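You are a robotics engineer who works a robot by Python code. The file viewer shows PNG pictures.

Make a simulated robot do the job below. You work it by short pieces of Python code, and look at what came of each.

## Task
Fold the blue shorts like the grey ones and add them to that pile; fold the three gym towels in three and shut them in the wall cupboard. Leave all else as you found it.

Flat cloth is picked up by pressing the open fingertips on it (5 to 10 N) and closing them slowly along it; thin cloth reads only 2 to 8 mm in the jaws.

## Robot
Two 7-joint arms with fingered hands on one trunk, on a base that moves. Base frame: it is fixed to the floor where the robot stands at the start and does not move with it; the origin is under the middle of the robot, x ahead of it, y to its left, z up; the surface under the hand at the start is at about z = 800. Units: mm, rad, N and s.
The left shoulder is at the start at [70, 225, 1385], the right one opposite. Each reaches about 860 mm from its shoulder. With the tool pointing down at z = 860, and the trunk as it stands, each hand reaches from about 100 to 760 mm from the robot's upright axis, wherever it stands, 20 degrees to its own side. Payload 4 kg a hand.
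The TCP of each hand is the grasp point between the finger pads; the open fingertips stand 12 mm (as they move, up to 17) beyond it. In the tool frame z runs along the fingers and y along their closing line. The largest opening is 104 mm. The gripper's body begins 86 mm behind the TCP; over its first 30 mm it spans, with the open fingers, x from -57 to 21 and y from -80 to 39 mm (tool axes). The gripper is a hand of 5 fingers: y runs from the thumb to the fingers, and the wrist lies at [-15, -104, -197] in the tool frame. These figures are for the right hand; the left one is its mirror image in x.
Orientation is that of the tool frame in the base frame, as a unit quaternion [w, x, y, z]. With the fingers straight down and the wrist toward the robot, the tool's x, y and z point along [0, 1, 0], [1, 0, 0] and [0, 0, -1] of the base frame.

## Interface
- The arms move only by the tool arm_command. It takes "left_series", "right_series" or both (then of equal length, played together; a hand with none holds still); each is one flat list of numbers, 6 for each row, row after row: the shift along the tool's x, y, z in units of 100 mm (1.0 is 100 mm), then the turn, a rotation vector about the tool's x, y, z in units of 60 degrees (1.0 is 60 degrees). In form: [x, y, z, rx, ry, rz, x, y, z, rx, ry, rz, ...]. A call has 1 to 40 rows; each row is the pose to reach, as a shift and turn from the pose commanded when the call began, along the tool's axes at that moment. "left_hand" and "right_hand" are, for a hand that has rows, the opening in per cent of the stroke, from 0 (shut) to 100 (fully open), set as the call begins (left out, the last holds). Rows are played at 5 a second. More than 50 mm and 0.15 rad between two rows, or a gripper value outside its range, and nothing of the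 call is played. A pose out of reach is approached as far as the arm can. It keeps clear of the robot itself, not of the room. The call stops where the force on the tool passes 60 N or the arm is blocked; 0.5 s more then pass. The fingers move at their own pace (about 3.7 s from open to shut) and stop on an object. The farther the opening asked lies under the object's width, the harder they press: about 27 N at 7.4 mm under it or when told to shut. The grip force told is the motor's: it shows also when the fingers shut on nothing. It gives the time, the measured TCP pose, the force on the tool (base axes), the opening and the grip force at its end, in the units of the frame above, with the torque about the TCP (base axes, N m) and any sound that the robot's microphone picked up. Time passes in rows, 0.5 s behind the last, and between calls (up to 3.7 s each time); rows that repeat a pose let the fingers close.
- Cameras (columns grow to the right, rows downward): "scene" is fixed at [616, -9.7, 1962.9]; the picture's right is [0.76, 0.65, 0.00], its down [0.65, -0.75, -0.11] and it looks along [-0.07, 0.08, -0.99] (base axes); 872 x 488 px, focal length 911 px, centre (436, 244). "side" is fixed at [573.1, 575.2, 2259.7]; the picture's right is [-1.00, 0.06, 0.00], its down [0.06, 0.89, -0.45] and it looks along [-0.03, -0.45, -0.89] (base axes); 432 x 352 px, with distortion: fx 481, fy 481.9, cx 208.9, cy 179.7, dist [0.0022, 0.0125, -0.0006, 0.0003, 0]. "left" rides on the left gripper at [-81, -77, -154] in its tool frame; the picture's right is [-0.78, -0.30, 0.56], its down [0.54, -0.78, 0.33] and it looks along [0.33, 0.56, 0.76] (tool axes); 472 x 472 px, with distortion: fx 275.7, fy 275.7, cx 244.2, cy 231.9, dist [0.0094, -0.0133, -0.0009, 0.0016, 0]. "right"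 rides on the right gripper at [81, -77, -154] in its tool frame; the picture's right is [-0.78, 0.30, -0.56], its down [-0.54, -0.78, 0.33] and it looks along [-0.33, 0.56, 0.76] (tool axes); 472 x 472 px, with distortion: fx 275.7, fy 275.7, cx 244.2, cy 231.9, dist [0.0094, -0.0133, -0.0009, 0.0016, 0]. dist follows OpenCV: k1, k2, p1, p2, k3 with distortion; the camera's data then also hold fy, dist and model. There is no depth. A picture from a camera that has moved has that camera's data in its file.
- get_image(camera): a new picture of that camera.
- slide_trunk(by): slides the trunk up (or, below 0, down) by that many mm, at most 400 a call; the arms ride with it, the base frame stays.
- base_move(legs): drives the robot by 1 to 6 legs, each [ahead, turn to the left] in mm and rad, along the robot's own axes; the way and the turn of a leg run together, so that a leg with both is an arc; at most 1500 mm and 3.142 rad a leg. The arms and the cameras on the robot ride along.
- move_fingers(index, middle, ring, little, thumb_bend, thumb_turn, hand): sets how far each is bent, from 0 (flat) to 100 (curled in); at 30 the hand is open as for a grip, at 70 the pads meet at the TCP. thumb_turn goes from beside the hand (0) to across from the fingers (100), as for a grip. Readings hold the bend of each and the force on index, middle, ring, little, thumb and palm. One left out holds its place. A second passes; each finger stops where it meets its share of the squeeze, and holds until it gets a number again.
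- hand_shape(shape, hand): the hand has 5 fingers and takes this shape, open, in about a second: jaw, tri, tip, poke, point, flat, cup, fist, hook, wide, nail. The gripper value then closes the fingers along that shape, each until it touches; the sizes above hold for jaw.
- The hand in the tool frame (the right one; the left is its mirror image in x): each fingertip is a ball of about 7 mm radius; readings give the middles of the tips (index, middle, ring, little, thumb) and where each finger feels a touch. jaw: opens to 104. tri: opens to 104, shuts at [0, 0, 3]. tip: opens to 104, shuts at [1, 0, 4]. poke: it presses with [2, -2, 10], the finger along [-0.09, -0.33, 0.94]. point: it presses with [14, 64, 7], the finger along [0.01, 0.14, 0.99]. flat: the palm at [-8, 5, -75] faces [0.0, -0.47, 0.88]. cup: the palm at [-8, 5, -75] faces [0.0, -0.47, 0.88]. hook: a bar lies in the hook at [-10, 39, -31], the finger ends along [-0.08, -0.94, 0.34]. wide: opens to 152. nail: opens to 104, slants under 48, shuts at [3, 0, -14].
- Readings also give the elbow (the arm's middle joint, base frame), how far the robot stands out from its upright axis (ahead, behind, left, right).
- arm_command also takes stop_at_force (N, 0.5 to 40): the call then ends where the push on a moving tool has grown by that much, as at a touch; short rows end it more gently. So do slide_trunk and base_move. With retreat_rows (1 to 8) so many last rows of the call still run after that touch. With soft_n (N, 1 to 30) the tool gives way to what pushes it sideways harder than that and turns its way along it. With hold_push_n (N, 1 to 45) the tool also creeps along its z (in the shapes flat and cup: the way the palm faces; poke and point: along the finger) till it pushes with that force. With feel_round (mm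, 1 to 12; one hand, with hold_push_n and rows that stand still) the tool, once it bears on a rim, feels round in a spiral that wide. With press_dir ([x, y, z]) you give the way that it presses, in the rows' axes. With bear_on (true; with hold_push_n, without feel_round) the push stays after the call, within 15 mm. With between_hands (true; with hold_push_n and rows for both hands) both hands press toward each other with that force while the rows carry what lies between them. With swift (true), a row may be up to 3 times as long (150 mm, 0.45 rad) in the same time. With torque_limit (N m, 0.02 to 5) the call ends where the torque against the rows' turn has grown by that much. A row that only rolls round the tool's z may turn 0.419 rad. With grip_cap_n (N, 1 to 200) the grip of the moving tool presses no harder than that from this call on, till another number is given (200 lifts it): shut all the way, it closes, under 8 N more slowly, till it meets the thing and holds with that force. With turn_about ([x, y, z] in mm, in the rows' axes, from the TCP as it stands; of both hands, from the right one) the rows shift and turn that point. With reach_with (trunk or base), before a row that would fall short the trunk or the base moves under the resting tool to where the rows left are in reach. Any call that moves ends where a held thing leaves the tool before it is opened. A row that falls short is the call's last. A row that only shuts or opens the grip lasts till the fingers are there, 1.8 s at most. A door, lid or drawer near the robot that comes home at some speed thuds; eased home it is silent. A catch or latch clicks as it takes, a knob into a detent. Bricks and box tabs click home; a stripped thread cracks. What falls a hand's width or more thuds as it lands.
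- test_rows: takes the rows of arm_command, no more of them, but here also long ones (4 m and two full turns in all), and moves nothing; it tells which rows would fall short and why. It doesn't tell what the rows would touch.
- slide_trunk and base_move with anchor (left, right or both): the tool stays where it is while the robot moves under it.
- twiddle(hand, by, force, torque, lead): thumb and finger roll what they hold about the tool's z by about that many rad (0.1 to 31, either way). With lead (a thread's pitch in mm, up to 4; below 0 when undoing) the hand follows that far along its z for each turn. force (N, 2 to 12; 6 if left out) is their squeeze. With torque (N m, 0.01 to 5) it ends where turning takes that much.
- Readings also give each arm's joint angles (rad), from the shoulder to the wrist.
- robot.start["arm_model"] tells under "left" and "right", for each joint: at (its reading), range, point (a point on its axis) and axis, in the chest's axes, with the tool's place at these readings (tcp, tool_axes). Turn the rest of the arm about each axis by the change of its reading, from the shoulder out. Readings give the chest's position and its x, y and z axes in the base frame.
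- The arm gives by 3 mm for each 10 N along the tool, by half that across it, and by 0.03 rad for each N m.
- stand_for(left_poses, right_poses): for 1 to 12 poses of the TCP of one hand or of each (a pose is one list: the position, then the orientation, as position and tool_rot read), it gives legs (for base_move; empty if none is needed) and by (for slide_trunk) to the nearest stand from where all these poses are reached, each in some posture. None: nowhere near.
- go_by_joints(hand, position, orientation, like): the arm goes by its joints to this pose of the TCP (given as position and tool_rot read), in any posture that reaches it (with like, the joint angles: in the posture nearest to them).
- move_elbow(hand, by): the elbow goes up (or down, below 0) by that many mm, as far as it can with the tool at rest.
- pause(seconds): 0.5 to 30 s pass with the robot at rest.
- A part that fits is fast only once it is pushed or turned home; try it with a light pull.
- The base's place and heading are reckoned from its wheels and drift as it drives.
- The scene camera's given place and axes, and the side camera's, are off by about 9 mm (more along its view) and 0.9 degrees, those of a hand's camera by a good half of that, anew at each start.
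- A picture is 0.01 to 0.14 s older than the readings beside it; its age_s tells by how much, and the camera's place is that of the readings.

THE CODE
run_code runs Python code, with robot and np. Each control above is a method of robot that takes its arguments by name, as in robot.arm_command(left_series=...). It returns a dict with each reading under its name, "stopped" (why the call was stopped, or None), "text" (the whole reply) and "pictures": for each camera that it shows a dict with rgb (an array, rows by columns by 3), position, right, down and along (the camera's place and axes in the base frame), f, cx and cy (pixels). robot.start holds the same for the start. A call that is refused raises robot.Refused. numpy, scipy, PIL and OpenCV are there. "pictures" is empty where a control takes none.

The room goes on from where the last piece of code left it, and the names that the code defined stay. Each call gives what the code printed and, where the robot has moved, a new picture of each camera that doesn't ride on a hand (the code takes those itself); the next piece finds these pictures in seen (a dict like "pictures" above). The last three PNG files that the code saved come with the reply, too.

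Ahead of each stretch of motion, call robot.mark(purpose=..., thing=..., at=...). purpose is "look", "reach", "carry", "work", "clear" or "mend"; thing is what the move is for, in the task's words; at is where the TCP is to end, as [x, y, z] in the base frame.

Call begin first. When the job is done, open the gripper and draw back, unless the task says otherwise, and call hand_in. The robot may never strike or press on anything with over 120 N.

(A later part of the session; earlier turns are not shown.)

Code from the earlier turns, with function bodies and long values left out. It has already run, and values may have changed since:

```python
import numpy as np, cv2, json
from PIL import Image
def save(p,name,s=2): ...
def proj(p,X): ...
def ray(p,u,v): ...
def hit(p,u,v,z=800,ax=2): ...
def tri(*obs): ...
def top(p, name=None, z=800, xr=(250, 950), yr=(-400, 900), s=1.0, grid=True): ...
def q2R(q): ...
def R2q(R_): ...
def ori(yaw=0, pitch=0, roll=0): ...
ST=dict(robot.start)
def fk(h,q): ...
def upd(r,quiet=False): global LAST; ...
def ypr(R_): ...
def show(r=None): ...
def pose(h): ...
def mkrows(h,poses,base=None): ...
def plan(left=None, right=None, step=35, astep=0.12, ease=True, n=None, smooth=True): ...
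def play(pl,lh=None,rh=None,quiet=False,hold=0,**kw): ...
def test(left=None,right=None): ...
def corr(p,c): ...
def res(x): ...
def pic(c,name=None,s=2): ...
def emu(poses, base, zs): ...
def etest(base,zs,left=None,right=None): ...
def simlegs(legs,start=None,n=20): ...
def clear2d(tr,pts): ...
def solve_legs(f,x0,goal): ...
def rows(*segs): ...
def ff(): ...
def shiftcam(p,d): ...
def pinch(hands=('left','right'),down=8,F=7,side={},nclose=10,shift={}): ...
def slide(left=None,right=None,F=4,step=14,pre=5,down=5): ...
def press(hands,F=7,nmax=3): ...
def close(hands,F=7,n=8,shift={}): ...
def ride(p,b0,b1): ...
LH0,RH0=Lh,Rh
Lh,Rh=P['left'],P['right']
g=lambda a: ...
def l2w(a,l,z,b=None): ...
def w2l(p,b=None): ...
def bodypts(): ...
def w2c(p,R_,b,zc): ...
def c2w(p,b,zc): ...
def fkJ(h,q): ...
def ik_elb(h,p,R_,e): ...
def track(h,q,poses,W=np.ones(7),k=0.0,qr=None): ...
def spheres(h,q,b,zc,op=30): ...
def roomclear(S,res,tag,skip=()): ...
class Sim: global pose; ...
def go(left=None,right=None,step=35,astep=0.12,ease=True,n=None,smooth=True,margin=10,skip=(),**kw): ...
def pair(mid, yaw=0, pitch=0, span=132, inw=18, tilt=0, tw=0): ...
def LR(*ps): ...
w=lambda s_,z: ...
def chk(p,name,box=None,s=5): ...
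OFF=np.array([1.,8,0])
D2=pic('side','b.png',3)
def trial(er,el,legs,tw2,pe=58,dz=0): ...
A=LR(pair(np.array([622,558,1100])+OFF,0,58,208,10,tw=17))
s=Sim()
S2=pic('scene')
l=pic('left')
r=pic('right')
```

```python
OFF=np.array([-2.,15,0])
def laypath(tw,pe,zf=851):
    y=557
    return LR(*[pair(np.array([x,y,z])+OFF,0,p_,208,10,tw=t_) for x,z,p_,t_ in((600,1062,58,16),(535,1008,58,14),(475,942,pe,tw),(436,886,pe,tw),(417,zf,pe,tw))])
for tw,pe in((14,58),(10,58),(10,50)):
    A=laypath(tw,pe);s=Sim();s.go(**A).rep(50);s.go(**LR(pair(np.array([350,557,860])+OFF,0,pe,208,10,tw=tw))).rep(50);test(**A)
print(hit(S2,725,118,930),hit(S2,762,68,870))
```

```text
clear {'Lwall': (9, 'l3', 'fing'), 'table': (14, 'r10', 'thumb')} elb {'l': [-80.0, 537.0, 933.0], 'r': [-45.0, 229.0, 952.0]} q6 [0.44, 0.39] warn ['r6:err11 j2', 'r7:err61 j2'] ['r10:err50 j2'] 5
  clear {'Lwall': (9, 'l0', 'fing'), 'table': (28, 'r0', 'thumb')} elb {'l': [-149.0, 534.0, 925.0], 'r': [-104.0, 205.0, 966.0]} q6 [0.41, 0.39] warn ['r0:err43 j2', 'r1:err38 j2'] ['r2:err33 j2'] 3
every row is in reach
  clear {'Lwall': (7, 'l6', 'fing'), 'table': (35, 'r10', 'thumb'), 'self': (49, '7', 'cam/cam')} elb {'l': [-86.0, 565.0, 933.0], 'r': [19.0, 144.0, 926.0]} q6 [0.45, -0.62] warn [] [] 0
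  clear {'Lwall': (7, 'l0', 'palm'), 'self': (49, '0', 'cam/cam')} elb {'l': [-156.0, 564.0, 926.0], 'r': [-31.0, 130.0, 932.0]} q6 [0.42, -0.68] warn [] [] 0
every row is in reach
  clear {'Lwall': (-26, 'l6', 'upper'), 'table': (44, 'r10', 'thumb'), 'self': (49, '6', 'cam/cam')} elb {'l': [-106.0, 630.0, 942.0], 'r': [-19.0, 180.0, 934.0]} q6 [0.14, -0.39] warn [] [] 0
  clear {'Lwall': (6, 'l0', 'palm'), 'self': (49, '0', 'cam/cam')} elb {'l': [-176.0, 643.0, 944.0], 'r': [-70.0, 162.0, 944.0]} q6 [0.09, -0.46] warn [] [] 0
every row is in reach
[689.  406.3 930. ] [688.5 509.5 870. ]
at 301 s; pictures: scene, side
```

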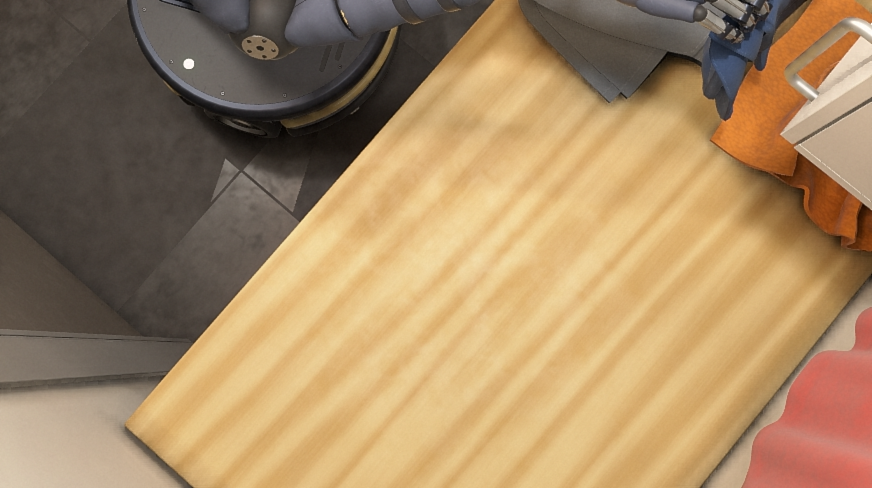

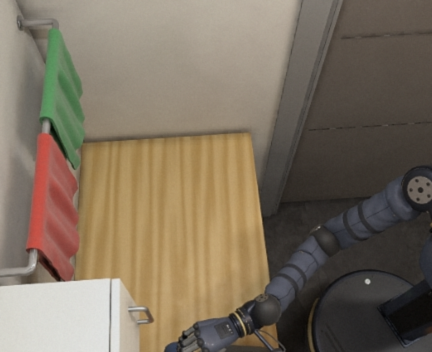

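```python
_rc=roomclear
def roomclear(S,res,tag,skip=()): return _rc([(n,c-OFF,r) for n,c,r in S],res,tag,skip)
def laypath(tw,pe,zf=851):
    return LR(*[pair(np.array([x,y,z])+OFF,0,p_,208,10,tw=t_) for x,y,z,p_,t_ in((592,551,1062,58,13),(530,552,1008,(58+pe)/2,tw),(472,554,942,pe,tw),(435,556,886,pe,tw),(417,556,zf,pe,tw))])
for el in (0,-30):
  for tw,pe in((10,54),(10,58),(10,63),(10,68)):
    s=Sim()
    if el: s.elbow('left',el)
    pl=plan(**laypath(tw,pe),step=20);ys_=[];q6=[]
    for i in range(len(pl['left'])):
        s.step({h:v[i] for h,v in pl.items()},str(i));ys_.append(int(c2w(fk('left',s.q['left'])[2][3],s.b,s.zc)[1]));q6.append(round(s.q['left'][5],2))
    print(el,tw,pe,ys_[::2],[float(x) for x in q6[::2]],s.warn[:1],s.res['Lwall'],s.res['table'])
```

```text
0 10 54 [677, 684, 695, 705, 705, 696, 678, 646, 612, 596] [-0.26, -0.2, -0.18, -0.17, -0.15, -0.12, -0.05, 0.08, 0.21, 0.29] [] (4, 'l7', 'upper') (39, 'r18', 'thumb')
0 10 58 [677, 684, 689, 691, 681, 660, 633, 606, 583, 572] [-0.26, -0.2, -0.16, -0.12, -0.06, 0.01, 0.12, 0.24, 0.36, 0.43] [] (20, 'l6', 'upper') (34, 'r18', 'thumb')
0 10 63 [677, 684, 681, 670, 645, 614, 588, 572, 559, 554] [-0.26, -0.2, -0.14, -0.05, 0.07, 0.19, 0.32, 0.42, 0.52, 0.59] [] (24, 'l18', 'palm') (28, 'r18', 'thumb')
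0 10 68 [677, 684, 673, 647, 611, 580, 561, 552, 546, 545] [-0.26, -0.2, -0.1, 0.04, 0.2, 0.36, 0.49, 0.58, 0.68, 0.74] [] (24, 'l15', 'palm') (22, 'r18', 'thumb')
-30 10 54 [607, 629, 645, 658, 664, 664, 665, 665, 665, 664] [-0.17, -0.14, -0.14, -0.13, -0.12, -0.09, -0.03, 0.05, 0.15, 0.21] [] (23, 'l18', 'palm') (39, 'r18', 'thumb')
-30 10 58 [607, 629, 645, 658, 663, 663, 664, 664, 663, 661] [-0.17, -0.14, -0.12, -0.09, -0.05, 0.01, 0.08, 0.17, 0.26, 0.33] [] (23, 'l15', 'palm') (34, 'r18', 'thumb')
-30 10 63 [607, 629, 645, 657, 662, 662, 662, 661, 659, 657] [-0.17, -0.14, -0.09, -0.03, 0.04, 0.13, 0.23, 0.32, 0.41, 0.48] [] (24, 'l18', 'palm') (28, 'r18', 'thumb')
-30 10 68 [607, 629, 645, 657, 661, 660, 659, 658, 655, 653] [-0.17, -0.14, -0.07, 0.02, 0.13, 0.25, 0.38, 0.47, 0.56, 0.63] [] (24, 'l15', 'palm') (22, 'r18', 'thumb')
at 301 s; pictures: none, as the robot has not moved
```

```python
A=laypath(10,63,853)
robot.mark(purpose='carry',thing='blue shorts',at=A['left'][-1][0].tolist())
go(**A,step=20)
S2=pic('scene');top(S2,'a.png',z=835,xr=(330,780),yr=(300,760),s=2)
l=pic('left');r=pic('right')
Image.fromarray(np.hstack([l['rgb'],r['rgb']])).resize((1700,850),Image.LANCZOS).save('c.png')
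```

```text
t 305.3 stopped: None base [-122.1, 302.2, 0.426] chest z 1255.8
  left [415.2, 675.0, 855.4] ypr [ 1.3 63.9 -4.2] F [0.8, 2.8, 7.8] open 0.0 grip 24.2 elb [-79.0, 560.0, 935.0]
  right [413.4, 465.3, 857.5] ypr [19.  63.3  4.4] F [1.7, 0.5, 5.3] open 0.0 grip 27.2 elb [97.0, 100.0, 932.0]
  extra {"left joints allow a turn about the tool's z of": [4.712, -0.349], "right joints allow a turn about the tool's z of": [0.873, -5.585], 'stops so far': 2}
at 306 s; pictures: scene, side, a.png, c.png
```

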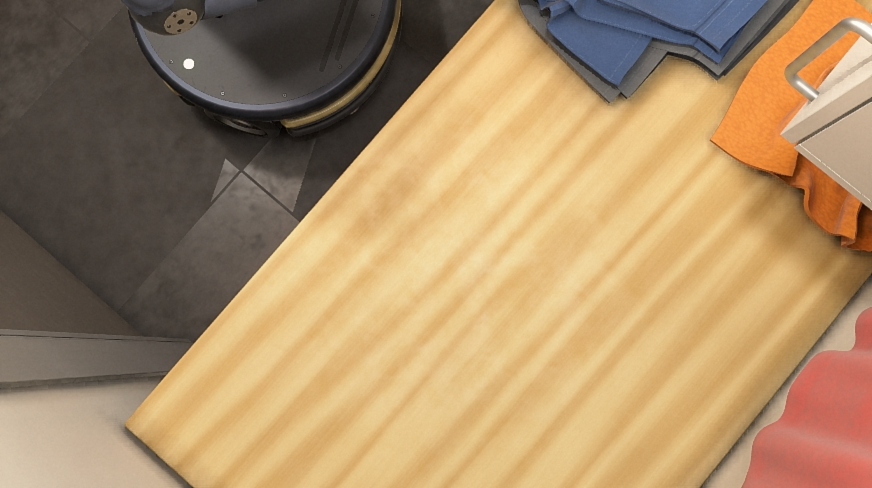

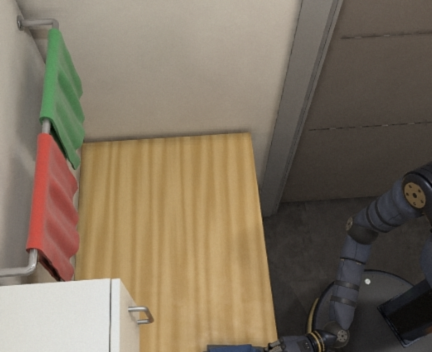

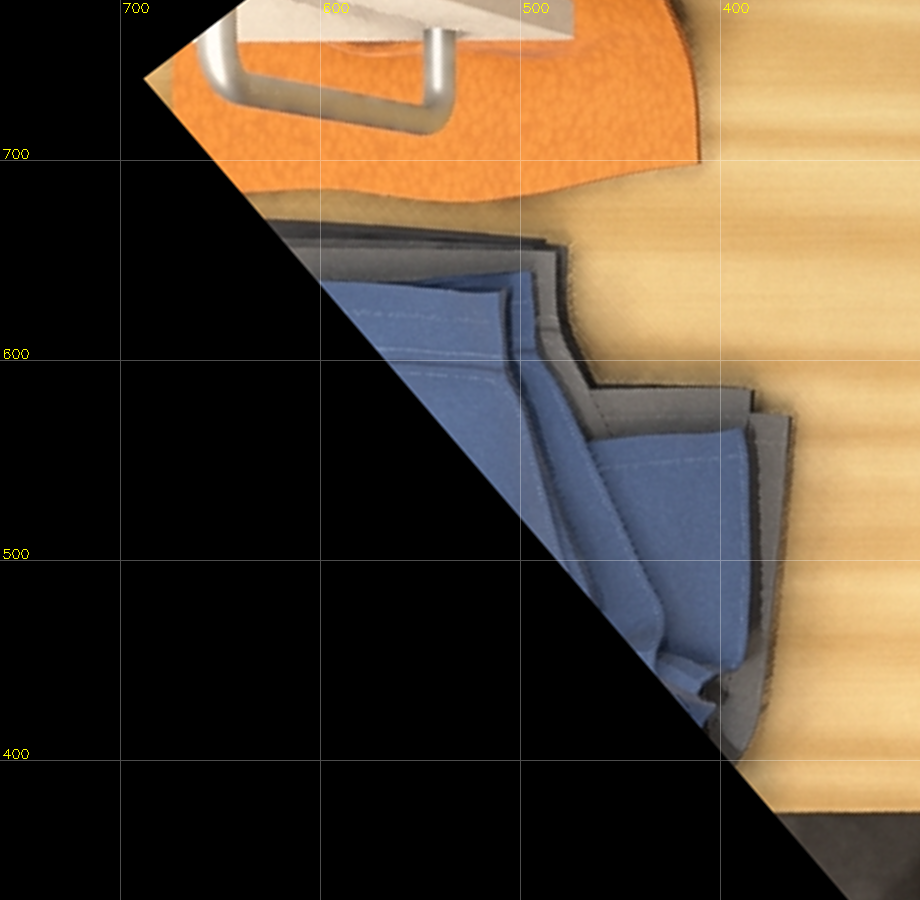

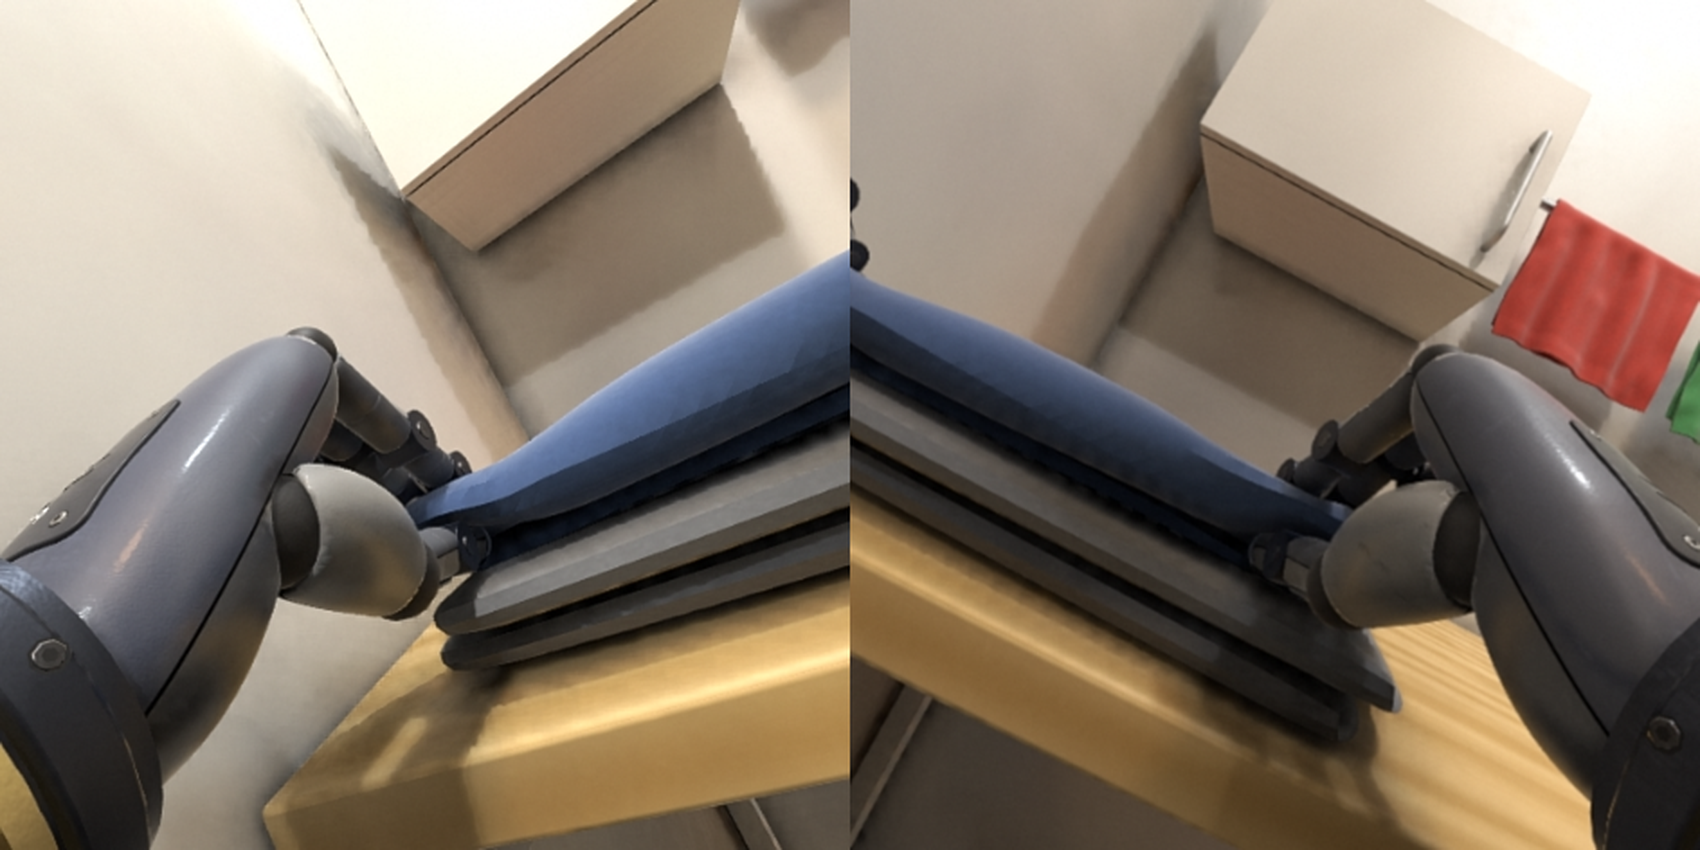

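```python
A=LR(*[pair(np.array([x,556,z])+OFF,0,63,208,10,tw=10) for x,z in((420,868),(420,873))])
B=LR(*[pair(np.array([x,y,z])+OFF,0,p_,208,10,tw=10) for x,y,z,p_ in((385,554,873,63),(355,550,876,63))])
robot.mark(purpose='clear',thing='blue shorts',at=B['left'][-1][0].tolist())
go(**A,n=4,lh=30,rh=30,quiet=True,hold=1)
go(**B,step=15)
S2=pic('scene');top(S2,'a.png',z=835,xr=(330,780),yr=(300,760),s=2)
l=pic('left');r=pic('right')
Image.fromarray(np.hstack([l['rgb'],r['rgb']])).resize((1700,850),Image.LANCZOS).save('c.png')
```

```text
t 309.9 stopped: None base [-122.1, 302.2, 0.426] chest z 1255.7
  left [353.0, 669.4, 875.5] ypr [ 0.6 63.5 -4.2] F [-1.2, 3.1, 4.3] open 33.2 grip 0.0 elb [-152.0, 563.0, 926.0]
  right [352.9, 460.9, 875.8] ypr [19.2 63.3  4.4] F [1.0, 0.1, 1.5] open 31.0 grip 0.0 elb [60.0, 82.0, 929.0]
  extra {"left joints allow a turn about the tool's z of": [3.84, -0.524], "right joints allow a turn about the tool's z of": [0.873, -5.061], 'stops so far': 2}
at 310 s; pictures: scene, side, a.png, c.png
```

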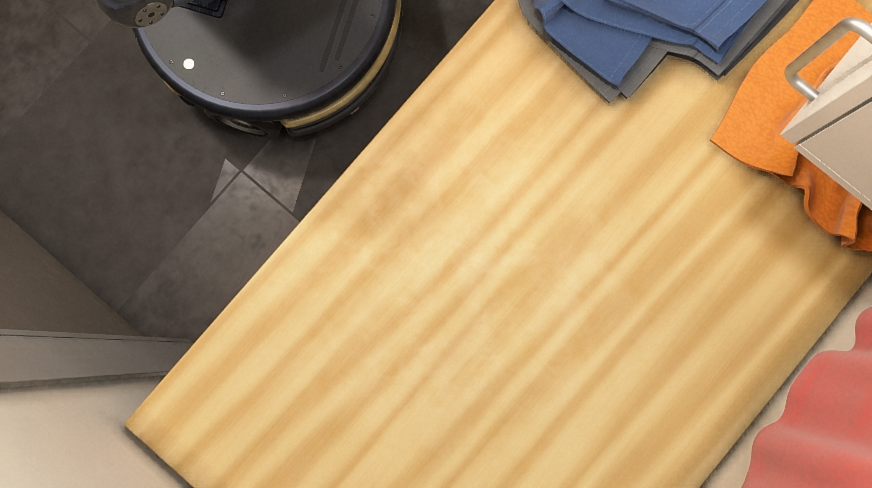

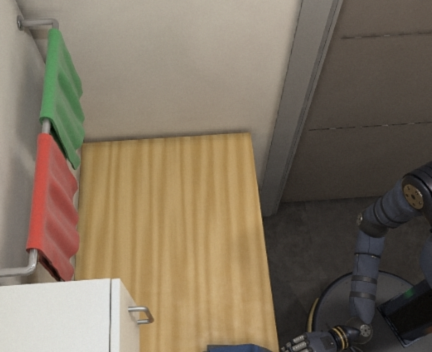

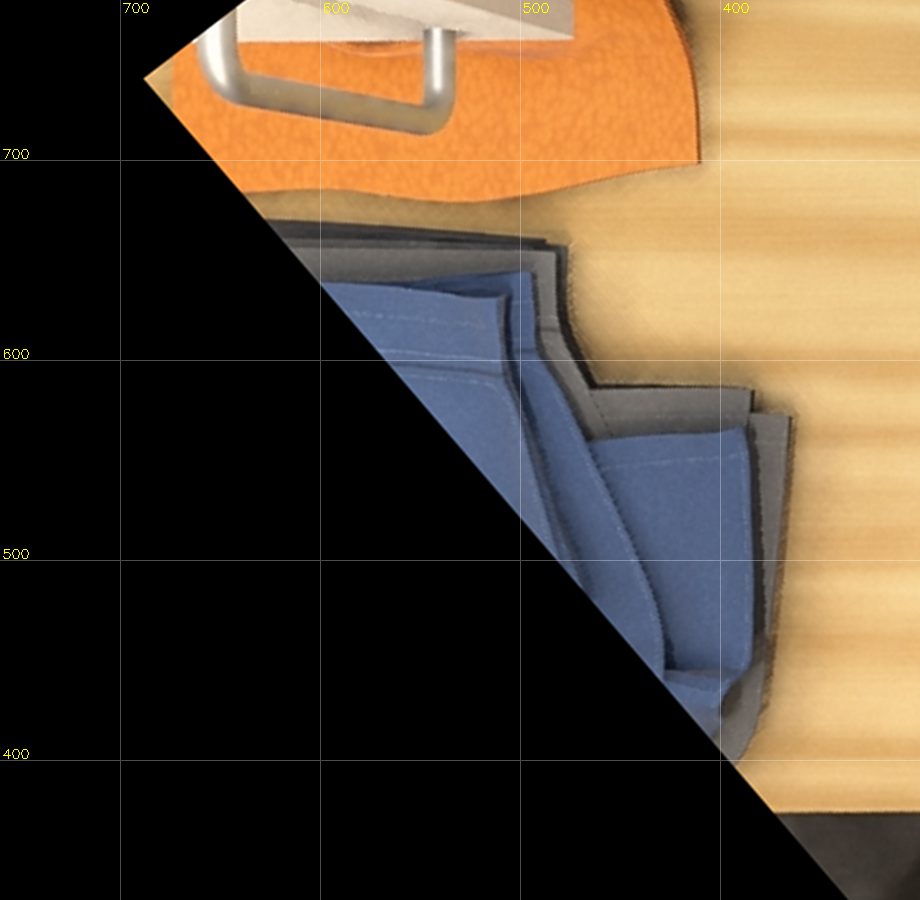

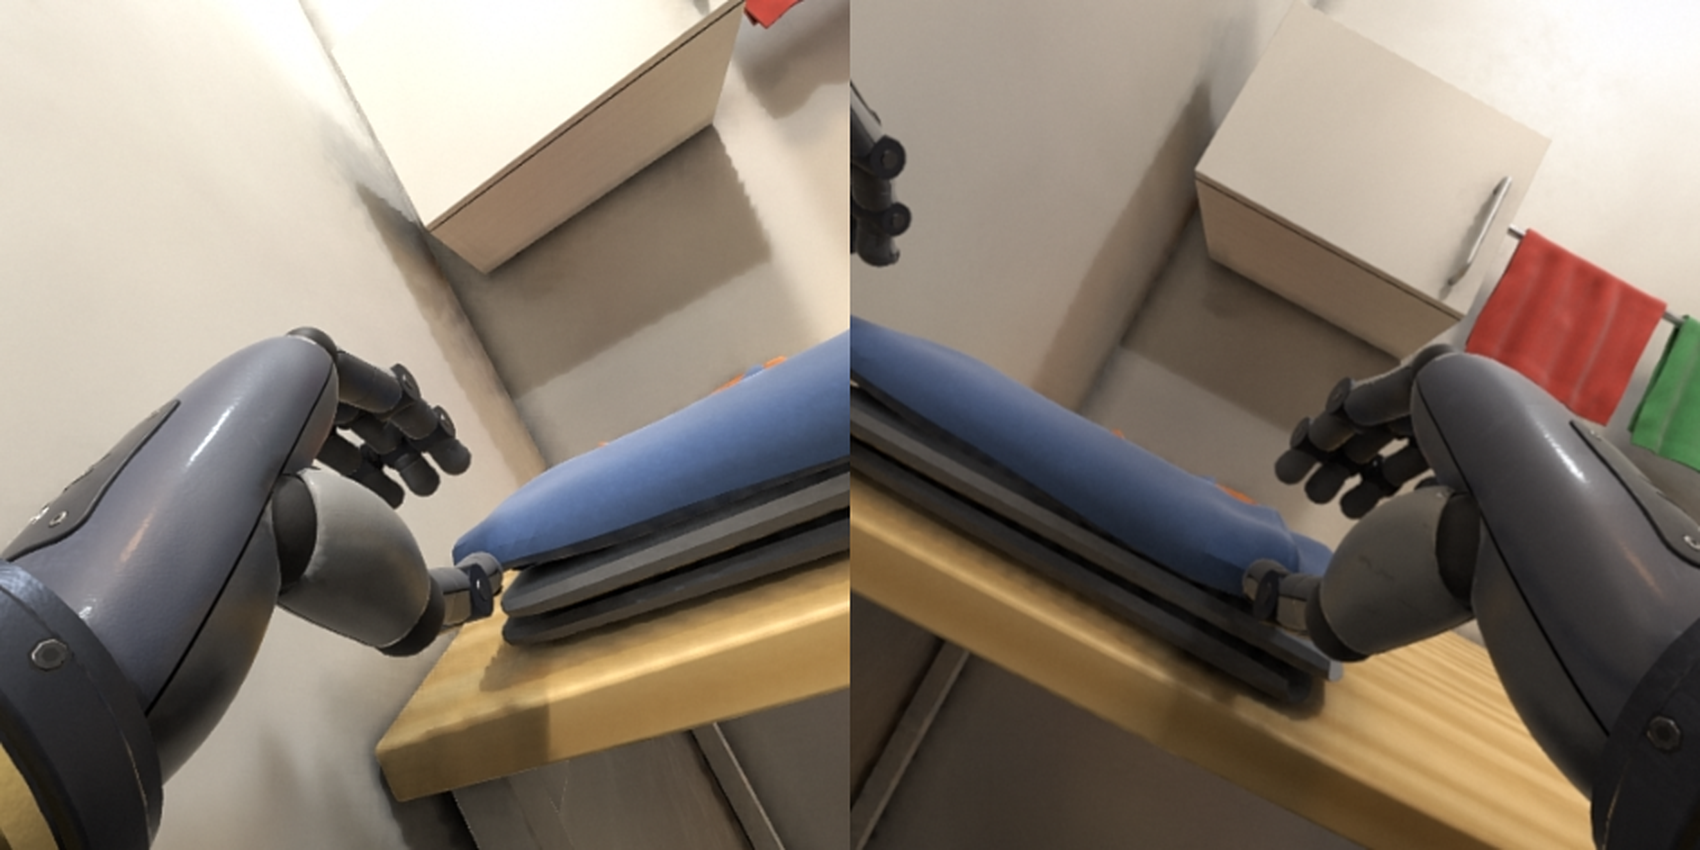

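```python
def zoom(p,box,s,g=1.0):
    im=p['rgb'][box[1]:box[3],box[0]:box[2]].astype(np.float32)/255
    return cv2.resize((im**g*255).astype(np.uint8),None,fx=s,fy=s,interpolation=cv2.INTER_CUBIC)
ds=[pic('side') for i in range(8)];Dm=dict(ds[0]);Dm['rgb']=np.mean([d['rgb'] for d in ds],0).astype(np.uint8)
Image.fromarray(zoom(Dm,(5,10,115,300),5,0.7)).save('a.png')
def topx(p,x,yr,zr,s=2):
    ys=np.arange(yr[1],yr[0],-1/s);zs=np.arange(zr[1],zr[0],-1/s);Y,Z=np.meshgrid(ys,zs);G=np.stack([np.full_like(Y,x),Y,Z],-1)
    uv=proj(p,G).astype(np.float32);im=cv2.remap(p['rgb'],uv[...,0],uv[...,1],cv2.INTER_CUBIC);im=((im/255.)**0.75*255).astype(np.uint8);ov=im.copy()
    for z in range(int(np.ceil(zr[0]/50))*50,zr[1],50):
        r_=int((zr[1]-z)*s);cv2.line(ov,(0,r_),(im.shape[1],r_),(255,255,255),1)
        for I in(im,ov):cv2.putText(I,str(z),(2,r_-2),0,0.45,(0,0,255),1)
    for y in range(int(np.ceil(yr[0]/100))*100,yr[1],100):
        c_=int((yr[1]-y)*s);cv2.line(ov,(c_,0),(c_,im.shape[0]),(255,255,255),1)
        for I in(im,ov):cv2.putText(I,str(y),(c_+2,12),0,0.45,(0,0,255),1)
    return cv2.addWeighted(im,.75,ov,.25,0)
Image.fromarray(np.vstack([topx(p_,868,(-330,340),(1130,1450),2) for p_ in (Lh,LH0)])).save('b.png')
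print(Lh['position'],LH0['position'])
```

```text
[112.79765123 228.07215738 763.57202593] [105.28079139 134.54629093 762.25654299]
at 310 s; pictures: a.png, b.png
```

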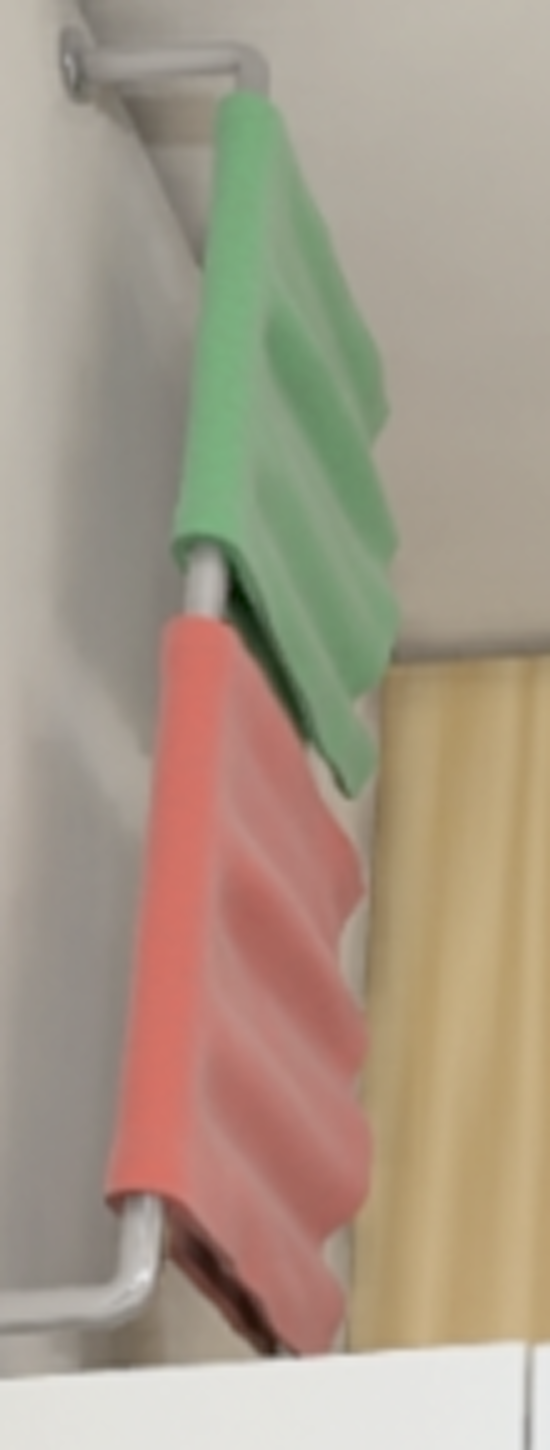

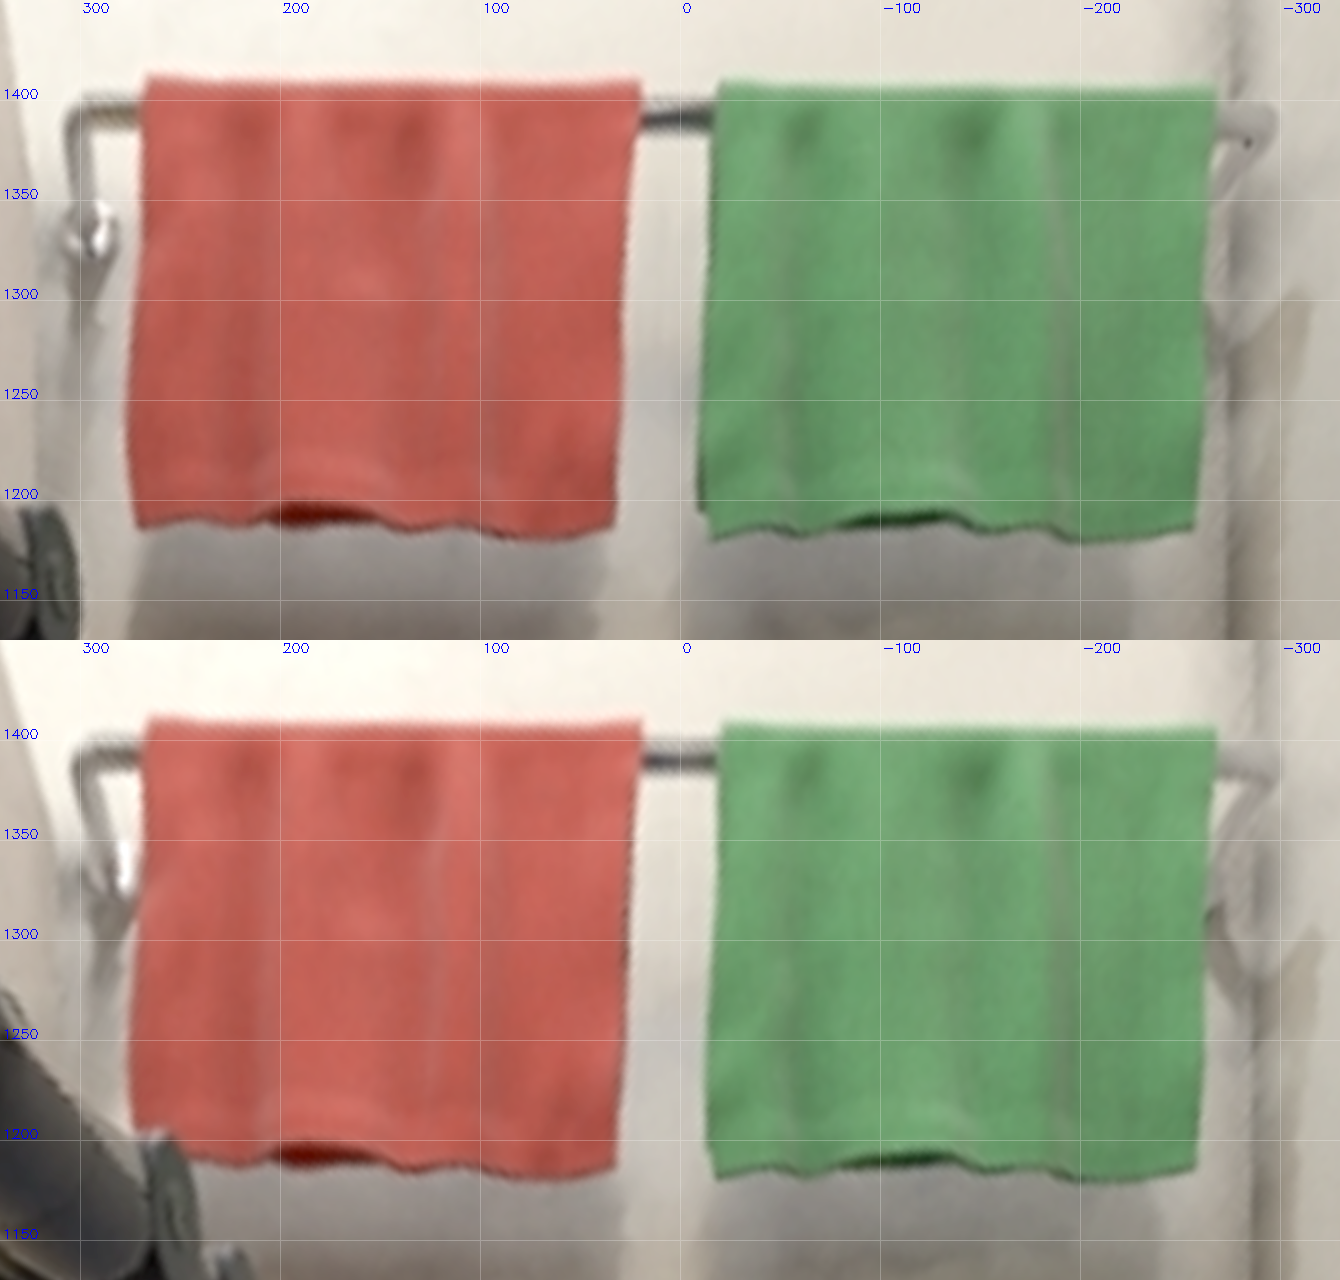

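```python
T=lambda x,y,z:np.array([x,y,z],float)+OFF
def trial(legs,dz=0,tw=5,inw=4):
    print('==',legs,simlegs(legs)[-1].round(2));s=Sim()
    s.go(**LR(pair(T(350,548,930),0,55,215,8,tw=10),pair(T(420,545,1010),8,20,220,inw,tw=8)),tag='a').rep(50)
    s.base(legs).rep(50);print(s.p['left'][0].round(),s.p['right'][0].round())
    if dz:s.trunk(dz)
    s.go(**LR(pair(T(700,545,920),2,4,220,inw,tw=tw),pair(T(723,557,815),2,0,220,0,tw=0)),tag='b').rep(50)
    s.go(**LR(pair(T(715,545,930),0,10,220,inw,tw=0),pair(T(690,400,1060),0,25,220,inw),pair(T(640,230,1200),0,40,220,inw),pair(T(620,200,1290),0,50,220,inw)),tag='c').rep(50)
    return s
trial([[190,-0.4]]);trial([[0,-0.35],[200,0.1]]);trial([[60,-0.5],[140,0.25]]);
```

```text
== [[190, -0.4]] [6.1840e+01 3.4449e+02 3.0000e-02]
  clear {'Lwall': (-48, 'la3', 'upper'), 'self': (28, 'a7', 'cam/cam')} elb {'l': [-29.0, 804.0, 1107.0], 'r': [132.0, 204.0, 950.0]} q6 [-1.08, -1.45] warn [] [] 0
  clear {'Lwall': (-48, 'lB0', 'upper'), 'self': (28, 'B10', 'cam/cam')} elb {'l': [343.0, 771.0, 1107.0], 'r': [258.0, 155.0, 950.0]} q6 [-1.08, -1.45] warn [] [] 0
[ 688.  478. 1010.] [ 631.  265. 1010.]
  clear {'Lwall': (-50, 'lb6', 'upper'), 'table': (44, 'rb10', 'fing'), 'self': (8, 'b9', 'cam/cam')} elb {'l': [326.0, 780.0, 1097.0], 'r': [373.0, 264.0, 1073.0]} q6 [-0.75, -0.91] warn ['rb8:err0 j2', 'rb9:err5 j2'] ['rb10:err17 j2'] 3
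  clear {'Lwall': (-50, 'lc6', 'upper'), 'cup': (15, 'lc11', 'fing'), 'handle': (5, 'lc15', 'tip'), 'self': (7, 'c0', 'cam/cam')} elb {'l': [445.0, 624.0, 1189.0], 'r': [364.0, 40.0, 1029.0]} q6 [-1.75, -1.56] warn ['rc0:err4 j2', 'rc1:err0 j2'] ['rc2:err0 j2'] 3
== [[0, -0.35], [200, 0.1]] [7.6230e+01 3.2732e+02 1.8000e-01]
  clear {'Lwall': (-48, 'la3', 'upper'), 'self': (28, 'a7', 'cam/cam')} elb {'l': [-29.0, 804.0, 1107.0], 'r': [132.0, 204.0, 950.0]} q6 [-1.08, -1.45] warn [] [] 0
  clear {'Lwall': (-48, 'lB0', 'upper'), 'self': (28, 'B20', 'cam/cam')} elb {'l': [291.0, 791.0, 1107.0], 'r': [298.0, 169.0, 950.0]} q6 [-1.08, -1.45] warn [] [] 0
[ 675.  553. 1010.] [ 651.  334. 1010.]
  clear {'Lwall': (-48, 'lb0', 'upper'), 'table': (48, 'rb8', 'fing'), 'self': (2, 'b8', 'cam/cam')} elb {'l': [318.0, 754.0, 1092.0], 'r': [373.0, 257.0, 1022.0]} q6 [-0.73, -1.09] warn [] [] 0
  clear {'Lwall': (-48, 'lc0', 'upper'), 'cup': (15, 'lc11', 'fing'), 'handle': (5, 'lc15', 'tip'), 'self': (4, 'c0', 'cam/cam')} elb {'l': [422.0, 625.0, 1186.0], 'r': [411.0, 45.0, 1027.0]} q6 [-1.68, -1.71] warn ['rc17:err0 j4', 'rc18:err0 j4'] ['rc20:err2 j4'] 4
== [[60, -0.5], [140, 0.25]] [7.5820e+01 3.1972e+02 1.8000e-01]
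  clear {'Lwall': (-48, 'la3', 'upper'), 'self': (28, 'a7', 'cam/cam')} elb {'l': [-29.0, 804.0, 1107.0], 'r': [132.0, 204.0, 950.0]} q6 [-1.08, -1.45] warn [] [] 0
  clear {'Lwall': (-48, 'lB0', 'upper'), 'self': (28, 'B20', 'cam/cam')} elb {'l': [290.0, 783.0, 1107.0], 'r': [298.0, 162.0, 950.0]} q6 [-1.08, -1.45] warn [] [] 0
[ 675.  545. 1010.] [ 651.  327. 1010.]
  clear {'Lwall': (-48, 'lb0', 'upper'), 'table': (48, 'rb8', 'fing'), 'self': (2, 'b8', 'cam/cam')} elb {'l': [317.0, 748.0, 1094.0], 'r': [375.0, 254.0, 1028.0]} q6 [-0.72, -1.07] warn [] [] 0
  clear {'Lwall': (-48, 'lc1', 'upper'), 'cup': (15, 'lc11', 'fing'), 'handle': (5, 'lc15', 'tip'), 'self': (4, 'c0', 'cam/cam')} elb {'l': [420.0, 625.0, 1185.0], 'r': [413.0, 45.0, 1027.0]} q6 [-1.67, -1.72] warn ['rc17:err0 j4', 'rc18:err0 j4'] ['rc20:err3 j4'] 4
at 310 s; pictures: none, as the robot has not moved
```

```python
def trial(legs,p1,y1,yaw1,el0=0,el=-200,x1=420,z1=1030):
    print('==',legs,simlegs(legs)[-1].round(2),p1,y1,yaw1,el0);s=Sim()
    if el0:s.elbow('left',el0)
    s.go(**LR(pair(T(350,545,930),0,60,212,9,tw=10),pair(T(x1,y1,z1),yaw1,p1,220,6,tw=8)),tag='a').rep(45)
    s.elbow('left',el)
    s.base(legs).rep(45);print(s.p['left'][0].round(),s.p['right'][0].round())
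    s.go(**LR(pair(T(700,545,920),2,8,220,4,tw=3),pair(T(723,557,815),2,0,220,2,tw=0)),tag='b').rep(45)
    return s
L_=[[60,-0.5],[140,0.25]]
trial(L_,20,545,18);trial(L_,20,545,24,x1=470);trial(L_,20,470,8);trial(L_,60,545,8);trial(L_,20,545,8,el0=-30);trial(L_,20,545,8,el0=-30,x1=500,z1=1050);
```

```text
== [[60, -0.5], [140, 0.25]] [7.5820e+01 3.1972e+02 1.8000e-01] 20 545 18 0
  clear {'Lwall': (-48, 'la4', 'upper'), 'self': (38, 'a8', 'cam/cam')} elb {'l': [-27.0, 779.0, 1069.0], 'r': [194.0, 159.0, 968.0]} q6 [-1.33, -1.43] warn [] [] 0
  clear {'Lwall': (-48, 'lE', 'upper'), 'self': (38, 'E', 'cam/cam')} elb {'l': [261.0, 552.0, 964.0], 'r': [347.0, 102.0, 968.0]} q6 [-1.4, -1.43] warn [] [] 0
[ 656.  546. 1030.] [ 670.  326. 1030.]
  clear {'Lwall': (16, 'lb8', 'palm'), 'self': (13, 'b9', 'cam/cam')} elb {'l': [309.0, 633.0, 1008.0], 'r': [385.0, 235.0, 1025.0]} q6 [-1.02, -1.08] warn [] [] 0
== [[60, -0.5], [140, 0.25]] [7.5820e+01 3.1972e+02 1.8000e-01] 20 545 24 0
  clear {'Lwall': (-48, 'la5', 'upper'), 'self': (37, 'a7', 'cam/cam')} elb {'l': [14.0, 739.0, 1054.0], 'r': [248.0, 129.0, 1003.0]} q6 [-1.4, -1.27] warn [] [] 0
  clear {'Lwall': (-25, 'lE', 'upper'), 'self': (38, 'E', 'cam/cam')} elb {'l': [286.0, 535.0, 980.0], 'r': [391.0, 60.0, 1003.0]} q6 [-1.35, -1.27] warn [] [] 0
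[ 693.  532. 1030.] [ 730.  315. 1030.]
  clear {'Lwall': (16, 'lb8', 'palm'), 'cup': (39, 'rb1', 'palm'), 'self': (13, 'b9', 'cam/cam')} elb {'l': [308.0, 635.0, 1008.0], 'r': [395.0, 225.0, 1028.0]} q6 [-1.02, -1.1] warn [] [] 0
== [[60, -0.5], [140, 0.25]] [7.5820e+01 3.1972e+02 1.8000e-01] 20 470 8 0
  clear {'Lwall': (-48, 'la3', 'upper'), 'self': (38, 'a8', 'cam/cam')} elb {'l': [5.0, 770.0, 1083.0], 'r': [154.0, 133.0, 948.0]} q6 [-1.27, -1.54] warn [] [] 0
  clear {'Lwall': (-48, 'lE', 'upper'), 'self': (38, 'E', 'cam/cam')} elb {'l': [264.0, 533.0, 967.0], 'r': [302.0, 87.0, 948.0]} q6 [-1.38, -1.54] warn [] [] 0
[ 656.  473. 1030.] [ 632.  254. 1030.]
  clear {'Lwall': (16, 'lb10', 'palm'), 'self': (13, 'b11', 'cam/cam')} elb {'l': [309.0, 632.0, 1008.0], 'r': [381.0, 240.0, 1024.0]} q6 [-1.02, -1.08] warn [] [] 0
== [[60, -0.5], [140, 0.25]] [7.5820e+01 3.1972e+02 1.8000e-01] 60 545 8 0
  clear {'Lwall': (17, 'la6', 'upper'), 'self': (38, 'a6', 'cam/cam')} elb {'l': [-118.0, 694.0, 968.0], 'r': [104.0, 92.0, 934.0]} q6 [-0.42, -0.8] warn [] [] 0
  clear {'Lwall': (20, 'lE', 'upper'), 'self': (38, 'E', 'cam/cam')} elb {'l': [162.0, 568.0, 930.0], 'r': [243.0, 60.0, 934.0]} q6 [-0.3, -0.8] warn [] [] 0
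[ 675.  545. 1030.] [ 651.  327. 1030.]
  clear {'Lwall': (16, 'lb11', 'palm'), 'self': (13, 'b12', 'cam/cam')} elb {'l': [308.0, 637.0, 1008.0], 'r': [382.0, 238.0, 1024.0]} q6 [-1.01, -1.08] warn [] [] 0
== [[60, -0.5], [140, 0.25]] [7.5820e+01 3.1972e+02 1.8000e-01] 20 545 8 -30
  clear {'Lwall': (-48, 'la3', 'upper'), 'self': (38, 'a8', 'cam/cam')} elb {'l': [-29.0, 816.0, 1131.0], 'r': [146.0, 205.0, 955.0]} q6 [-1.05, -1.5] warn [] [] 0
  clear {'Lwall': (-48, 'lE', 'upper'), 'self': (38, 'E', 'cam/cam')} elb {'l': [276.0, 564.0, 973.0], 'r': [311.0, 159.0, 955.0]} q6 [-1.36, -1.5] warn [] [] 0
[ 675.  545. 1030.] [ 651.  327. 1030.]
  clear {'Lwall': (16, 'lb8', 'palm'), 'self': (13, 'b9', 'cam/cam')} elb {'l': [310.0, 628.0, 1007.0], 'r': [375.0, 248.0, 1023.0]} q6 [-1.02, -1.07] warn [] [] 0
== [[60, -0.5], [140, 0.25]] [7.5820e+01 3.1972e+02 1.8000e-01] 20 545 8 -30
  clear {'Lwall': (-48, 'la3', 'upper'), 'self': (38, 'a8', 'cam/cam')} elb {'l': [36.0, 788.0, 1154.0], 'r': [207.0, 207.0, 986.0]} q6 [-0.98, -1.44] warn [] [] 0
  clear {'Lwall': (-48, 'lE', 'upper'), 'cup': (-6, 'lB20', 'palm'), 'handle': (40, 'lB13', 'palm'), 'self': (38, 'E', 'cam/cam')} elb {'l': [334.0, 555.0, 1017.0], 'r': [371.0, 146.0, 986.0]} q6 [-1.26, -1.44] warn [] [] 0
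[ 753.  525. 1050.] [ 728.  307. 1050.]
  clear {'Lwall': (16, 'lb9', 'palm'), 'cup': (2, 'lb0', 'palm'), 'self': (13, 'b10', 'cam/cam')} elb {'l': [310.0, 627.0, 1007.0], 'r': [378.0, 244.0, 1024.0]} q6 [-1.02, -1.07] warn [] [] 0
at 310 s; pictures: none, as the robot has not moved
```

```python
def prof(s,A,h='left',**k):
    global pose
    old=pose;pose=lambda h_:s.p[h_]
    try: pl=plan(**A,**k)
    finally: pose=old
    E=[];Q=[]
    for i in range(len(next(iter(pl.values())))):
        s.step({h_:v[i] for h_,v in pl.items()},str(i));E.append(int((c2w(fk(h,s.q[h])[2][3],s.b,s.zc)-OFF)[1]));Q.append(float(round(s.q[h][5],2)))
    print('  elb y',E[::2],'q6',Q[::2]);return s
def trial(legs,dz,el,mid):
    print('==',legs,simlegs(legs)[-1].round(2),dz,el,mid);s=Sim()
    s.trunk(dz);s.base(legs).rep(45);print(s.p['left'][0].round(),s.p['right'][0].round())
    if el:s.elbow('left',el)
    prof(s,LR(mid_[mid],pair(T(705,550,900),2,6,220,4,tw=3),pair(T(723,557,815),2,0,220,2,tw=0))).rep(45)
    return s
mid_=[pair(T(650,480,950),2,30,220,6,tw=6),pair(T(620,440,950),2,15,220,6,tw=6)]
for dz in (80,):
  for el in(0,-50):
    for m in (0,1): trial([[70,-0.52],[150,0.27]],dz,el,m)
```

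```text
== [[70, -0.52], [150, 0.27]] [9.5580e+01 3.1977e+02 1.8000e-01] 80 0 0
  clear {'Lwall': (29, 'lB0', 'fing')} elb {'l': [133.0, 581.0, 1006.0], 'r': [218.0, 62.0, 1009.0]} q6 [0.47, -1.01] warn [] [] 0
[647. 558. 956.] [595. 356. 956.]
  elb y [572, 640, 726, 759, 777, 760, 723] q6 [0.39, -0.04, -0.48, -0.71, -0.69, -0.66, -0.55]
  clear {'Lwall': (-48, 'l5', 'upper'), 'self': (13, '13', 'cam/cam')} elb {'l': [332.0, 725.0, 1144.0], 'r': [399.0, 240.0, 1102.0]} q6 [-0.52, -0.87] warn [] [] 0
== [[70, -0.52], [150, 0.27]] [9.5580e+01 3.1977e+02 1.8000e-01] 80 0 1
  clear {'Lwall': (29, 'lB0', 'fing')} elb {'l': [133.0, 581.0, 1006.0], 'r': [218.0, 62.0, 1009.0]} q6 [0.47, -1.01] warn [] [] 0
[647. 558. 956.] [595. 356. 956.]
  elb y [573, 650, 735, 757, 758, 769, 764, 737, 705] q6 [0.39, -0.05, -0.5, -0.78, -1.0, -0.89, -0.73, -0.64, -0.55]
  clear {'Lwall': (-48, 'l5', 'upper'), 'self': (13, '16', 'cam/cam')} elb {'l': [328.0, 721.0, 1136.0], 'r': [400.0, 238.0, 1102.0]} q6 [-0.55, -0.87] warn [] [] 0
== [[70, -0.52], [150, 0.27]] [9.5580e+01 3.1977e+02 1.8000e-01] 80 -50 0
  clear {'Lwall': (29, 'lB0', 'fing')} elb {'l': [133.0, 581.0, 1006.0], 'r': [218.0, 62.0, 1009.0]} q6 [0.47, -1.01] warn [] [] 0
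[647. 558. 956.] [595. 356. 956.]
  elb y [558, 643, 740, 769, 783, 765, 726] q6 [0.43, -0.05, -0.51, -0.72, -0.68, -0.63, -0.52]
  clear {'Lwall': (-48, 'l5', 'upper'), 'self': (13, '13', 'cam/cam')} elb {'l': [336.0, 729.0, 1152.0], 'r': [399.0, 240.0, 1102.0]} q6 [-0.49, -0.87] warn [] [] 0
== [[70, -0.52], [150, 0.27]] [9.5580e+01 3.1977e+02 1.8000e-01] 80 -50 1
  clear {'Lwall': (29, 'lB0', 'fing')} elb {'l': [133.0, 581.0, 1006.0], 'r': [218.0, 62.0, 1009.0]} q6 [0.47, -1.01] warn [] [] 0
[647. 558. 956.] [595. 356. 956.]
  elb y [560, 654, 749, 767, 767, 777, 770, 742, 710] q6 [0.43, -0.06, -0.54, -0.79, -1.0, -0.87, -0.7, -0.61, -0.53]
  clear {'Lwall': (-48, 'l4', 'upper'), 'self': (13, '16', 'cam/cam')} elb {'l': [332.0, 725.0, 1144.0], 'r': [400.0, 238.0, 1102.0]} q6 [-0.53, -0.87] warn [] [] 0
at 310 s; pictures: none, as the robot has not moved
```

```python
for x1,y1,z1,p1,yw in((420,530,1030,60,10),(430,520,1030,56,12),(440,530,1020,58,14)):
    s=Sim();prof(s,LR(pair(T(350,545,930),2,62,212,9,tw=10),pair(T(x1,y1,z1),yw,p1,220,6,tw=8))).rep(45)
    s.elbow('left',-200).base([[65,-0.5],[145,0.25]]).rep(45);print(s.p['left'][0].round(),s.p['right'][0].round())
    prof(s,LR(pair(T(690,530,930),2,14,220,4,tw=3),pair(T(723,557,850),2,0,220,2,tw=0))).rep(45)
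```

```text
elb y [551, 582, 638, 652] q6 [0.41, 0.09, -0.29, -0.46]
  clear {'Lwall': (30, 'l0', 'fing'), 'self': (38, '6', 'cam/cam')} elb {'l': [-118.0, 668.0, 954.0], 'r': [113.0, 67.0, 940.0]} q6 [-0.46, -0.77] warn [] [] 0
  clear {'self': (38, 'E', 'cam/cam')} elb {'l': [164.0, 567.0, 929.0], 'r': [256.0, 35.0, 940.0]} q6 [-0.3, -0.77] warn [] [] 0
[ 677.  532. 1030.] [ 661.  313. 1030.]
  elb y [562, 605, 639, 659, 667, 661] q6 [-0.37, -0.66, -0.9, -1.08, -1.13, -1.09]
  clear {'Lwall': (16, 'l10', 'palm'), 'self': (13, '10', 'cam/cam')} elb {'l': [304.0, 677.0, 1014.0], 'r': [392.0, 228.0, 1019.0]} q6 [-1.09, -1.22] warn [] [] 0
  elb y [551, 590, 657, 662] q6 [0.4, 0.04, -0.44, -0.62]
  clear {'Lwall': (30, 'l0', 'fing'), 'self': (38, '6', 'cam/cam')} elb {'l': [-101.0, 677.0, 961.0], 'r': [132.0, 54.0, 948.0]} q6 [-0.62, -0.78] warn [] [] 0
  clear {'Lwall': (38, 'lE', 'upper'), 'self': (38, 'E', 'cam/cam')} elb {'l': [174.0, 558.0, 930.0], 'r': [271.0, 17.0, 948.0]} q6 [-0.42, -0.78] warn [] [] 0
[ 681.  520. 1030.] [ 672.  300. 1030.]
  elb y [557, 612, 652, 673, 678, 670] q6 [-0.49, -0.74, -0.93, -1.08, -1.11, -1.08]
  clear {'Lwall': (16, 'l10', 'palm'), 'self': (13, '10', 'cam/cam')} elb {'l': [303.0, 685.0, 1017.0], 'r': [397.0, 223.0, 1020.0]} q6 [-1.08, -1.22] warn [] [] 0
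  elb y [552, 583, 631, 630] q6 [0.4, 0.05, -0.37, -0.52]
  clear {'Lwall': (30, 'l0', 'fing'), 'self': (38, '6', 'cam/cam')} elb {'l': [-101.0, 646.0, 948.0], 'r': [142.0, 54.0, 952.0]} q6 [-0.52, -0.7] warn [] [] 0
  clear {'self': (38, 'E', 'cam/cam')} elb {'l': [174.0, 560.0, 931.0], 'r': [280.0, 15.0, 952.0]} q6 [-0.35, -0.7] warn [] [] 0
[ 689.  528. 1020.] [ 688.  308. 1020.]
  elb y [564, 632, 678, 701, 703, 689] q6 [-0.42, -0.69, -0.89, -1.03, -1.07, -1.04]
  clear {'Lwall': (-10, 'l7', 'upper'), 'self': (13, '10', 'cam/cam')} elb {'l': [302.0, 704.0, 1028.0], 'r': [402.0, 218.0, 1022.0]} q6 [-1.04, -1.23] warn [] [] 0
at 310 s; pictures: none, as the robot has not moved
```

```python
robot.mark(purpose='reach',thing='orange towel',at=T(719,667,850).tolist())
go(**LR(pair(T(350,545,930),2,62,212,9,tw=10),pair(T(420,530,1030),10,60,220,6,tw=8)),step=30)
l=pic('left');r=pic('right')
Image.fromarray(np.hstack([l['rgb'],r['rgb']])).resize((1700,850),Image.LANCZOS).save('c.png')
upd(robot.move_elbow(hand='left',by=-30))
s=Sim();s.base([[65,-0.5],[145,0.25]]).rep(45);prof(s,LR(pair(T(690,530,930),2,14,220,4,tw=3),pair(T(723,557,850),2,0,220,2,tw=0))).rep(45)
```

```text
t 312.0 stopped: None base [-122.1, 302.2, 0.426] chest z 1256.4
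  left [398.2, 653.5, 1030.2] ypr [13.1 59.9 -3.2] F [-1.6, 4.0, 2.3] open 33.2 grip 0.0 elb [-118.0, 664.0, 954.0]
  right [437.3, 436.4, 1029.8] ypr [22.8 60.1  3.3] F [-0.2, -0.5, 0.3] open 31.0 grip 0.0 elb [119.0, 64.0, 943.0]
  extra {"left joints allow a turn about the tool's z of": [5.411, -0.698], "right joints allow a turn about the tool's z of": [0.698, -5.585], 'stops so far': 2}
t 313.0 stopped: None base [-122.1, 302.2, 0.426] chest z 1256.0
  left [399.0, 653.9, 1029.7] ypr [12.9 59.8 -3.1] F [-2.0, 3.5, 2.7] open 33.2 grip 0.0 elb [-116.0, 618.0, 938.0]
  right [437.1, 436.2, 1029.6] ypr [22.8 60.1  3.4] F [0.5, -0.4, 0.2] open 31.0 grip 0.1 elb [119.0, 64.0, 942.0]
  extra {'stops so far': 2}
  clear {'self': (37, 'B0', 'cam/cam')} elb {'l': [171.0, 626.0, 938.0], 'r': [261.0, 32.0, 942.0]} q6 [-0.36, -0.8] warn [] [] 0
  elb y [630, 696, 736, 751, 743, 721] q6 [-0.43, -0.67, -0.83, -0.94, -0.98, -0.95]
  clear {'Lwall': (-48, 'l5', 'upper'), 'self': (13, '10', 'cam/cam')} elb {'l': [304.0, 737.0, 1055.0], 'r': [394.0, 226.0, 1019.0]} q6 [-0.95, -1.22] warn [] [] 0
at 313 s; pictures: scene, side, c.png
```

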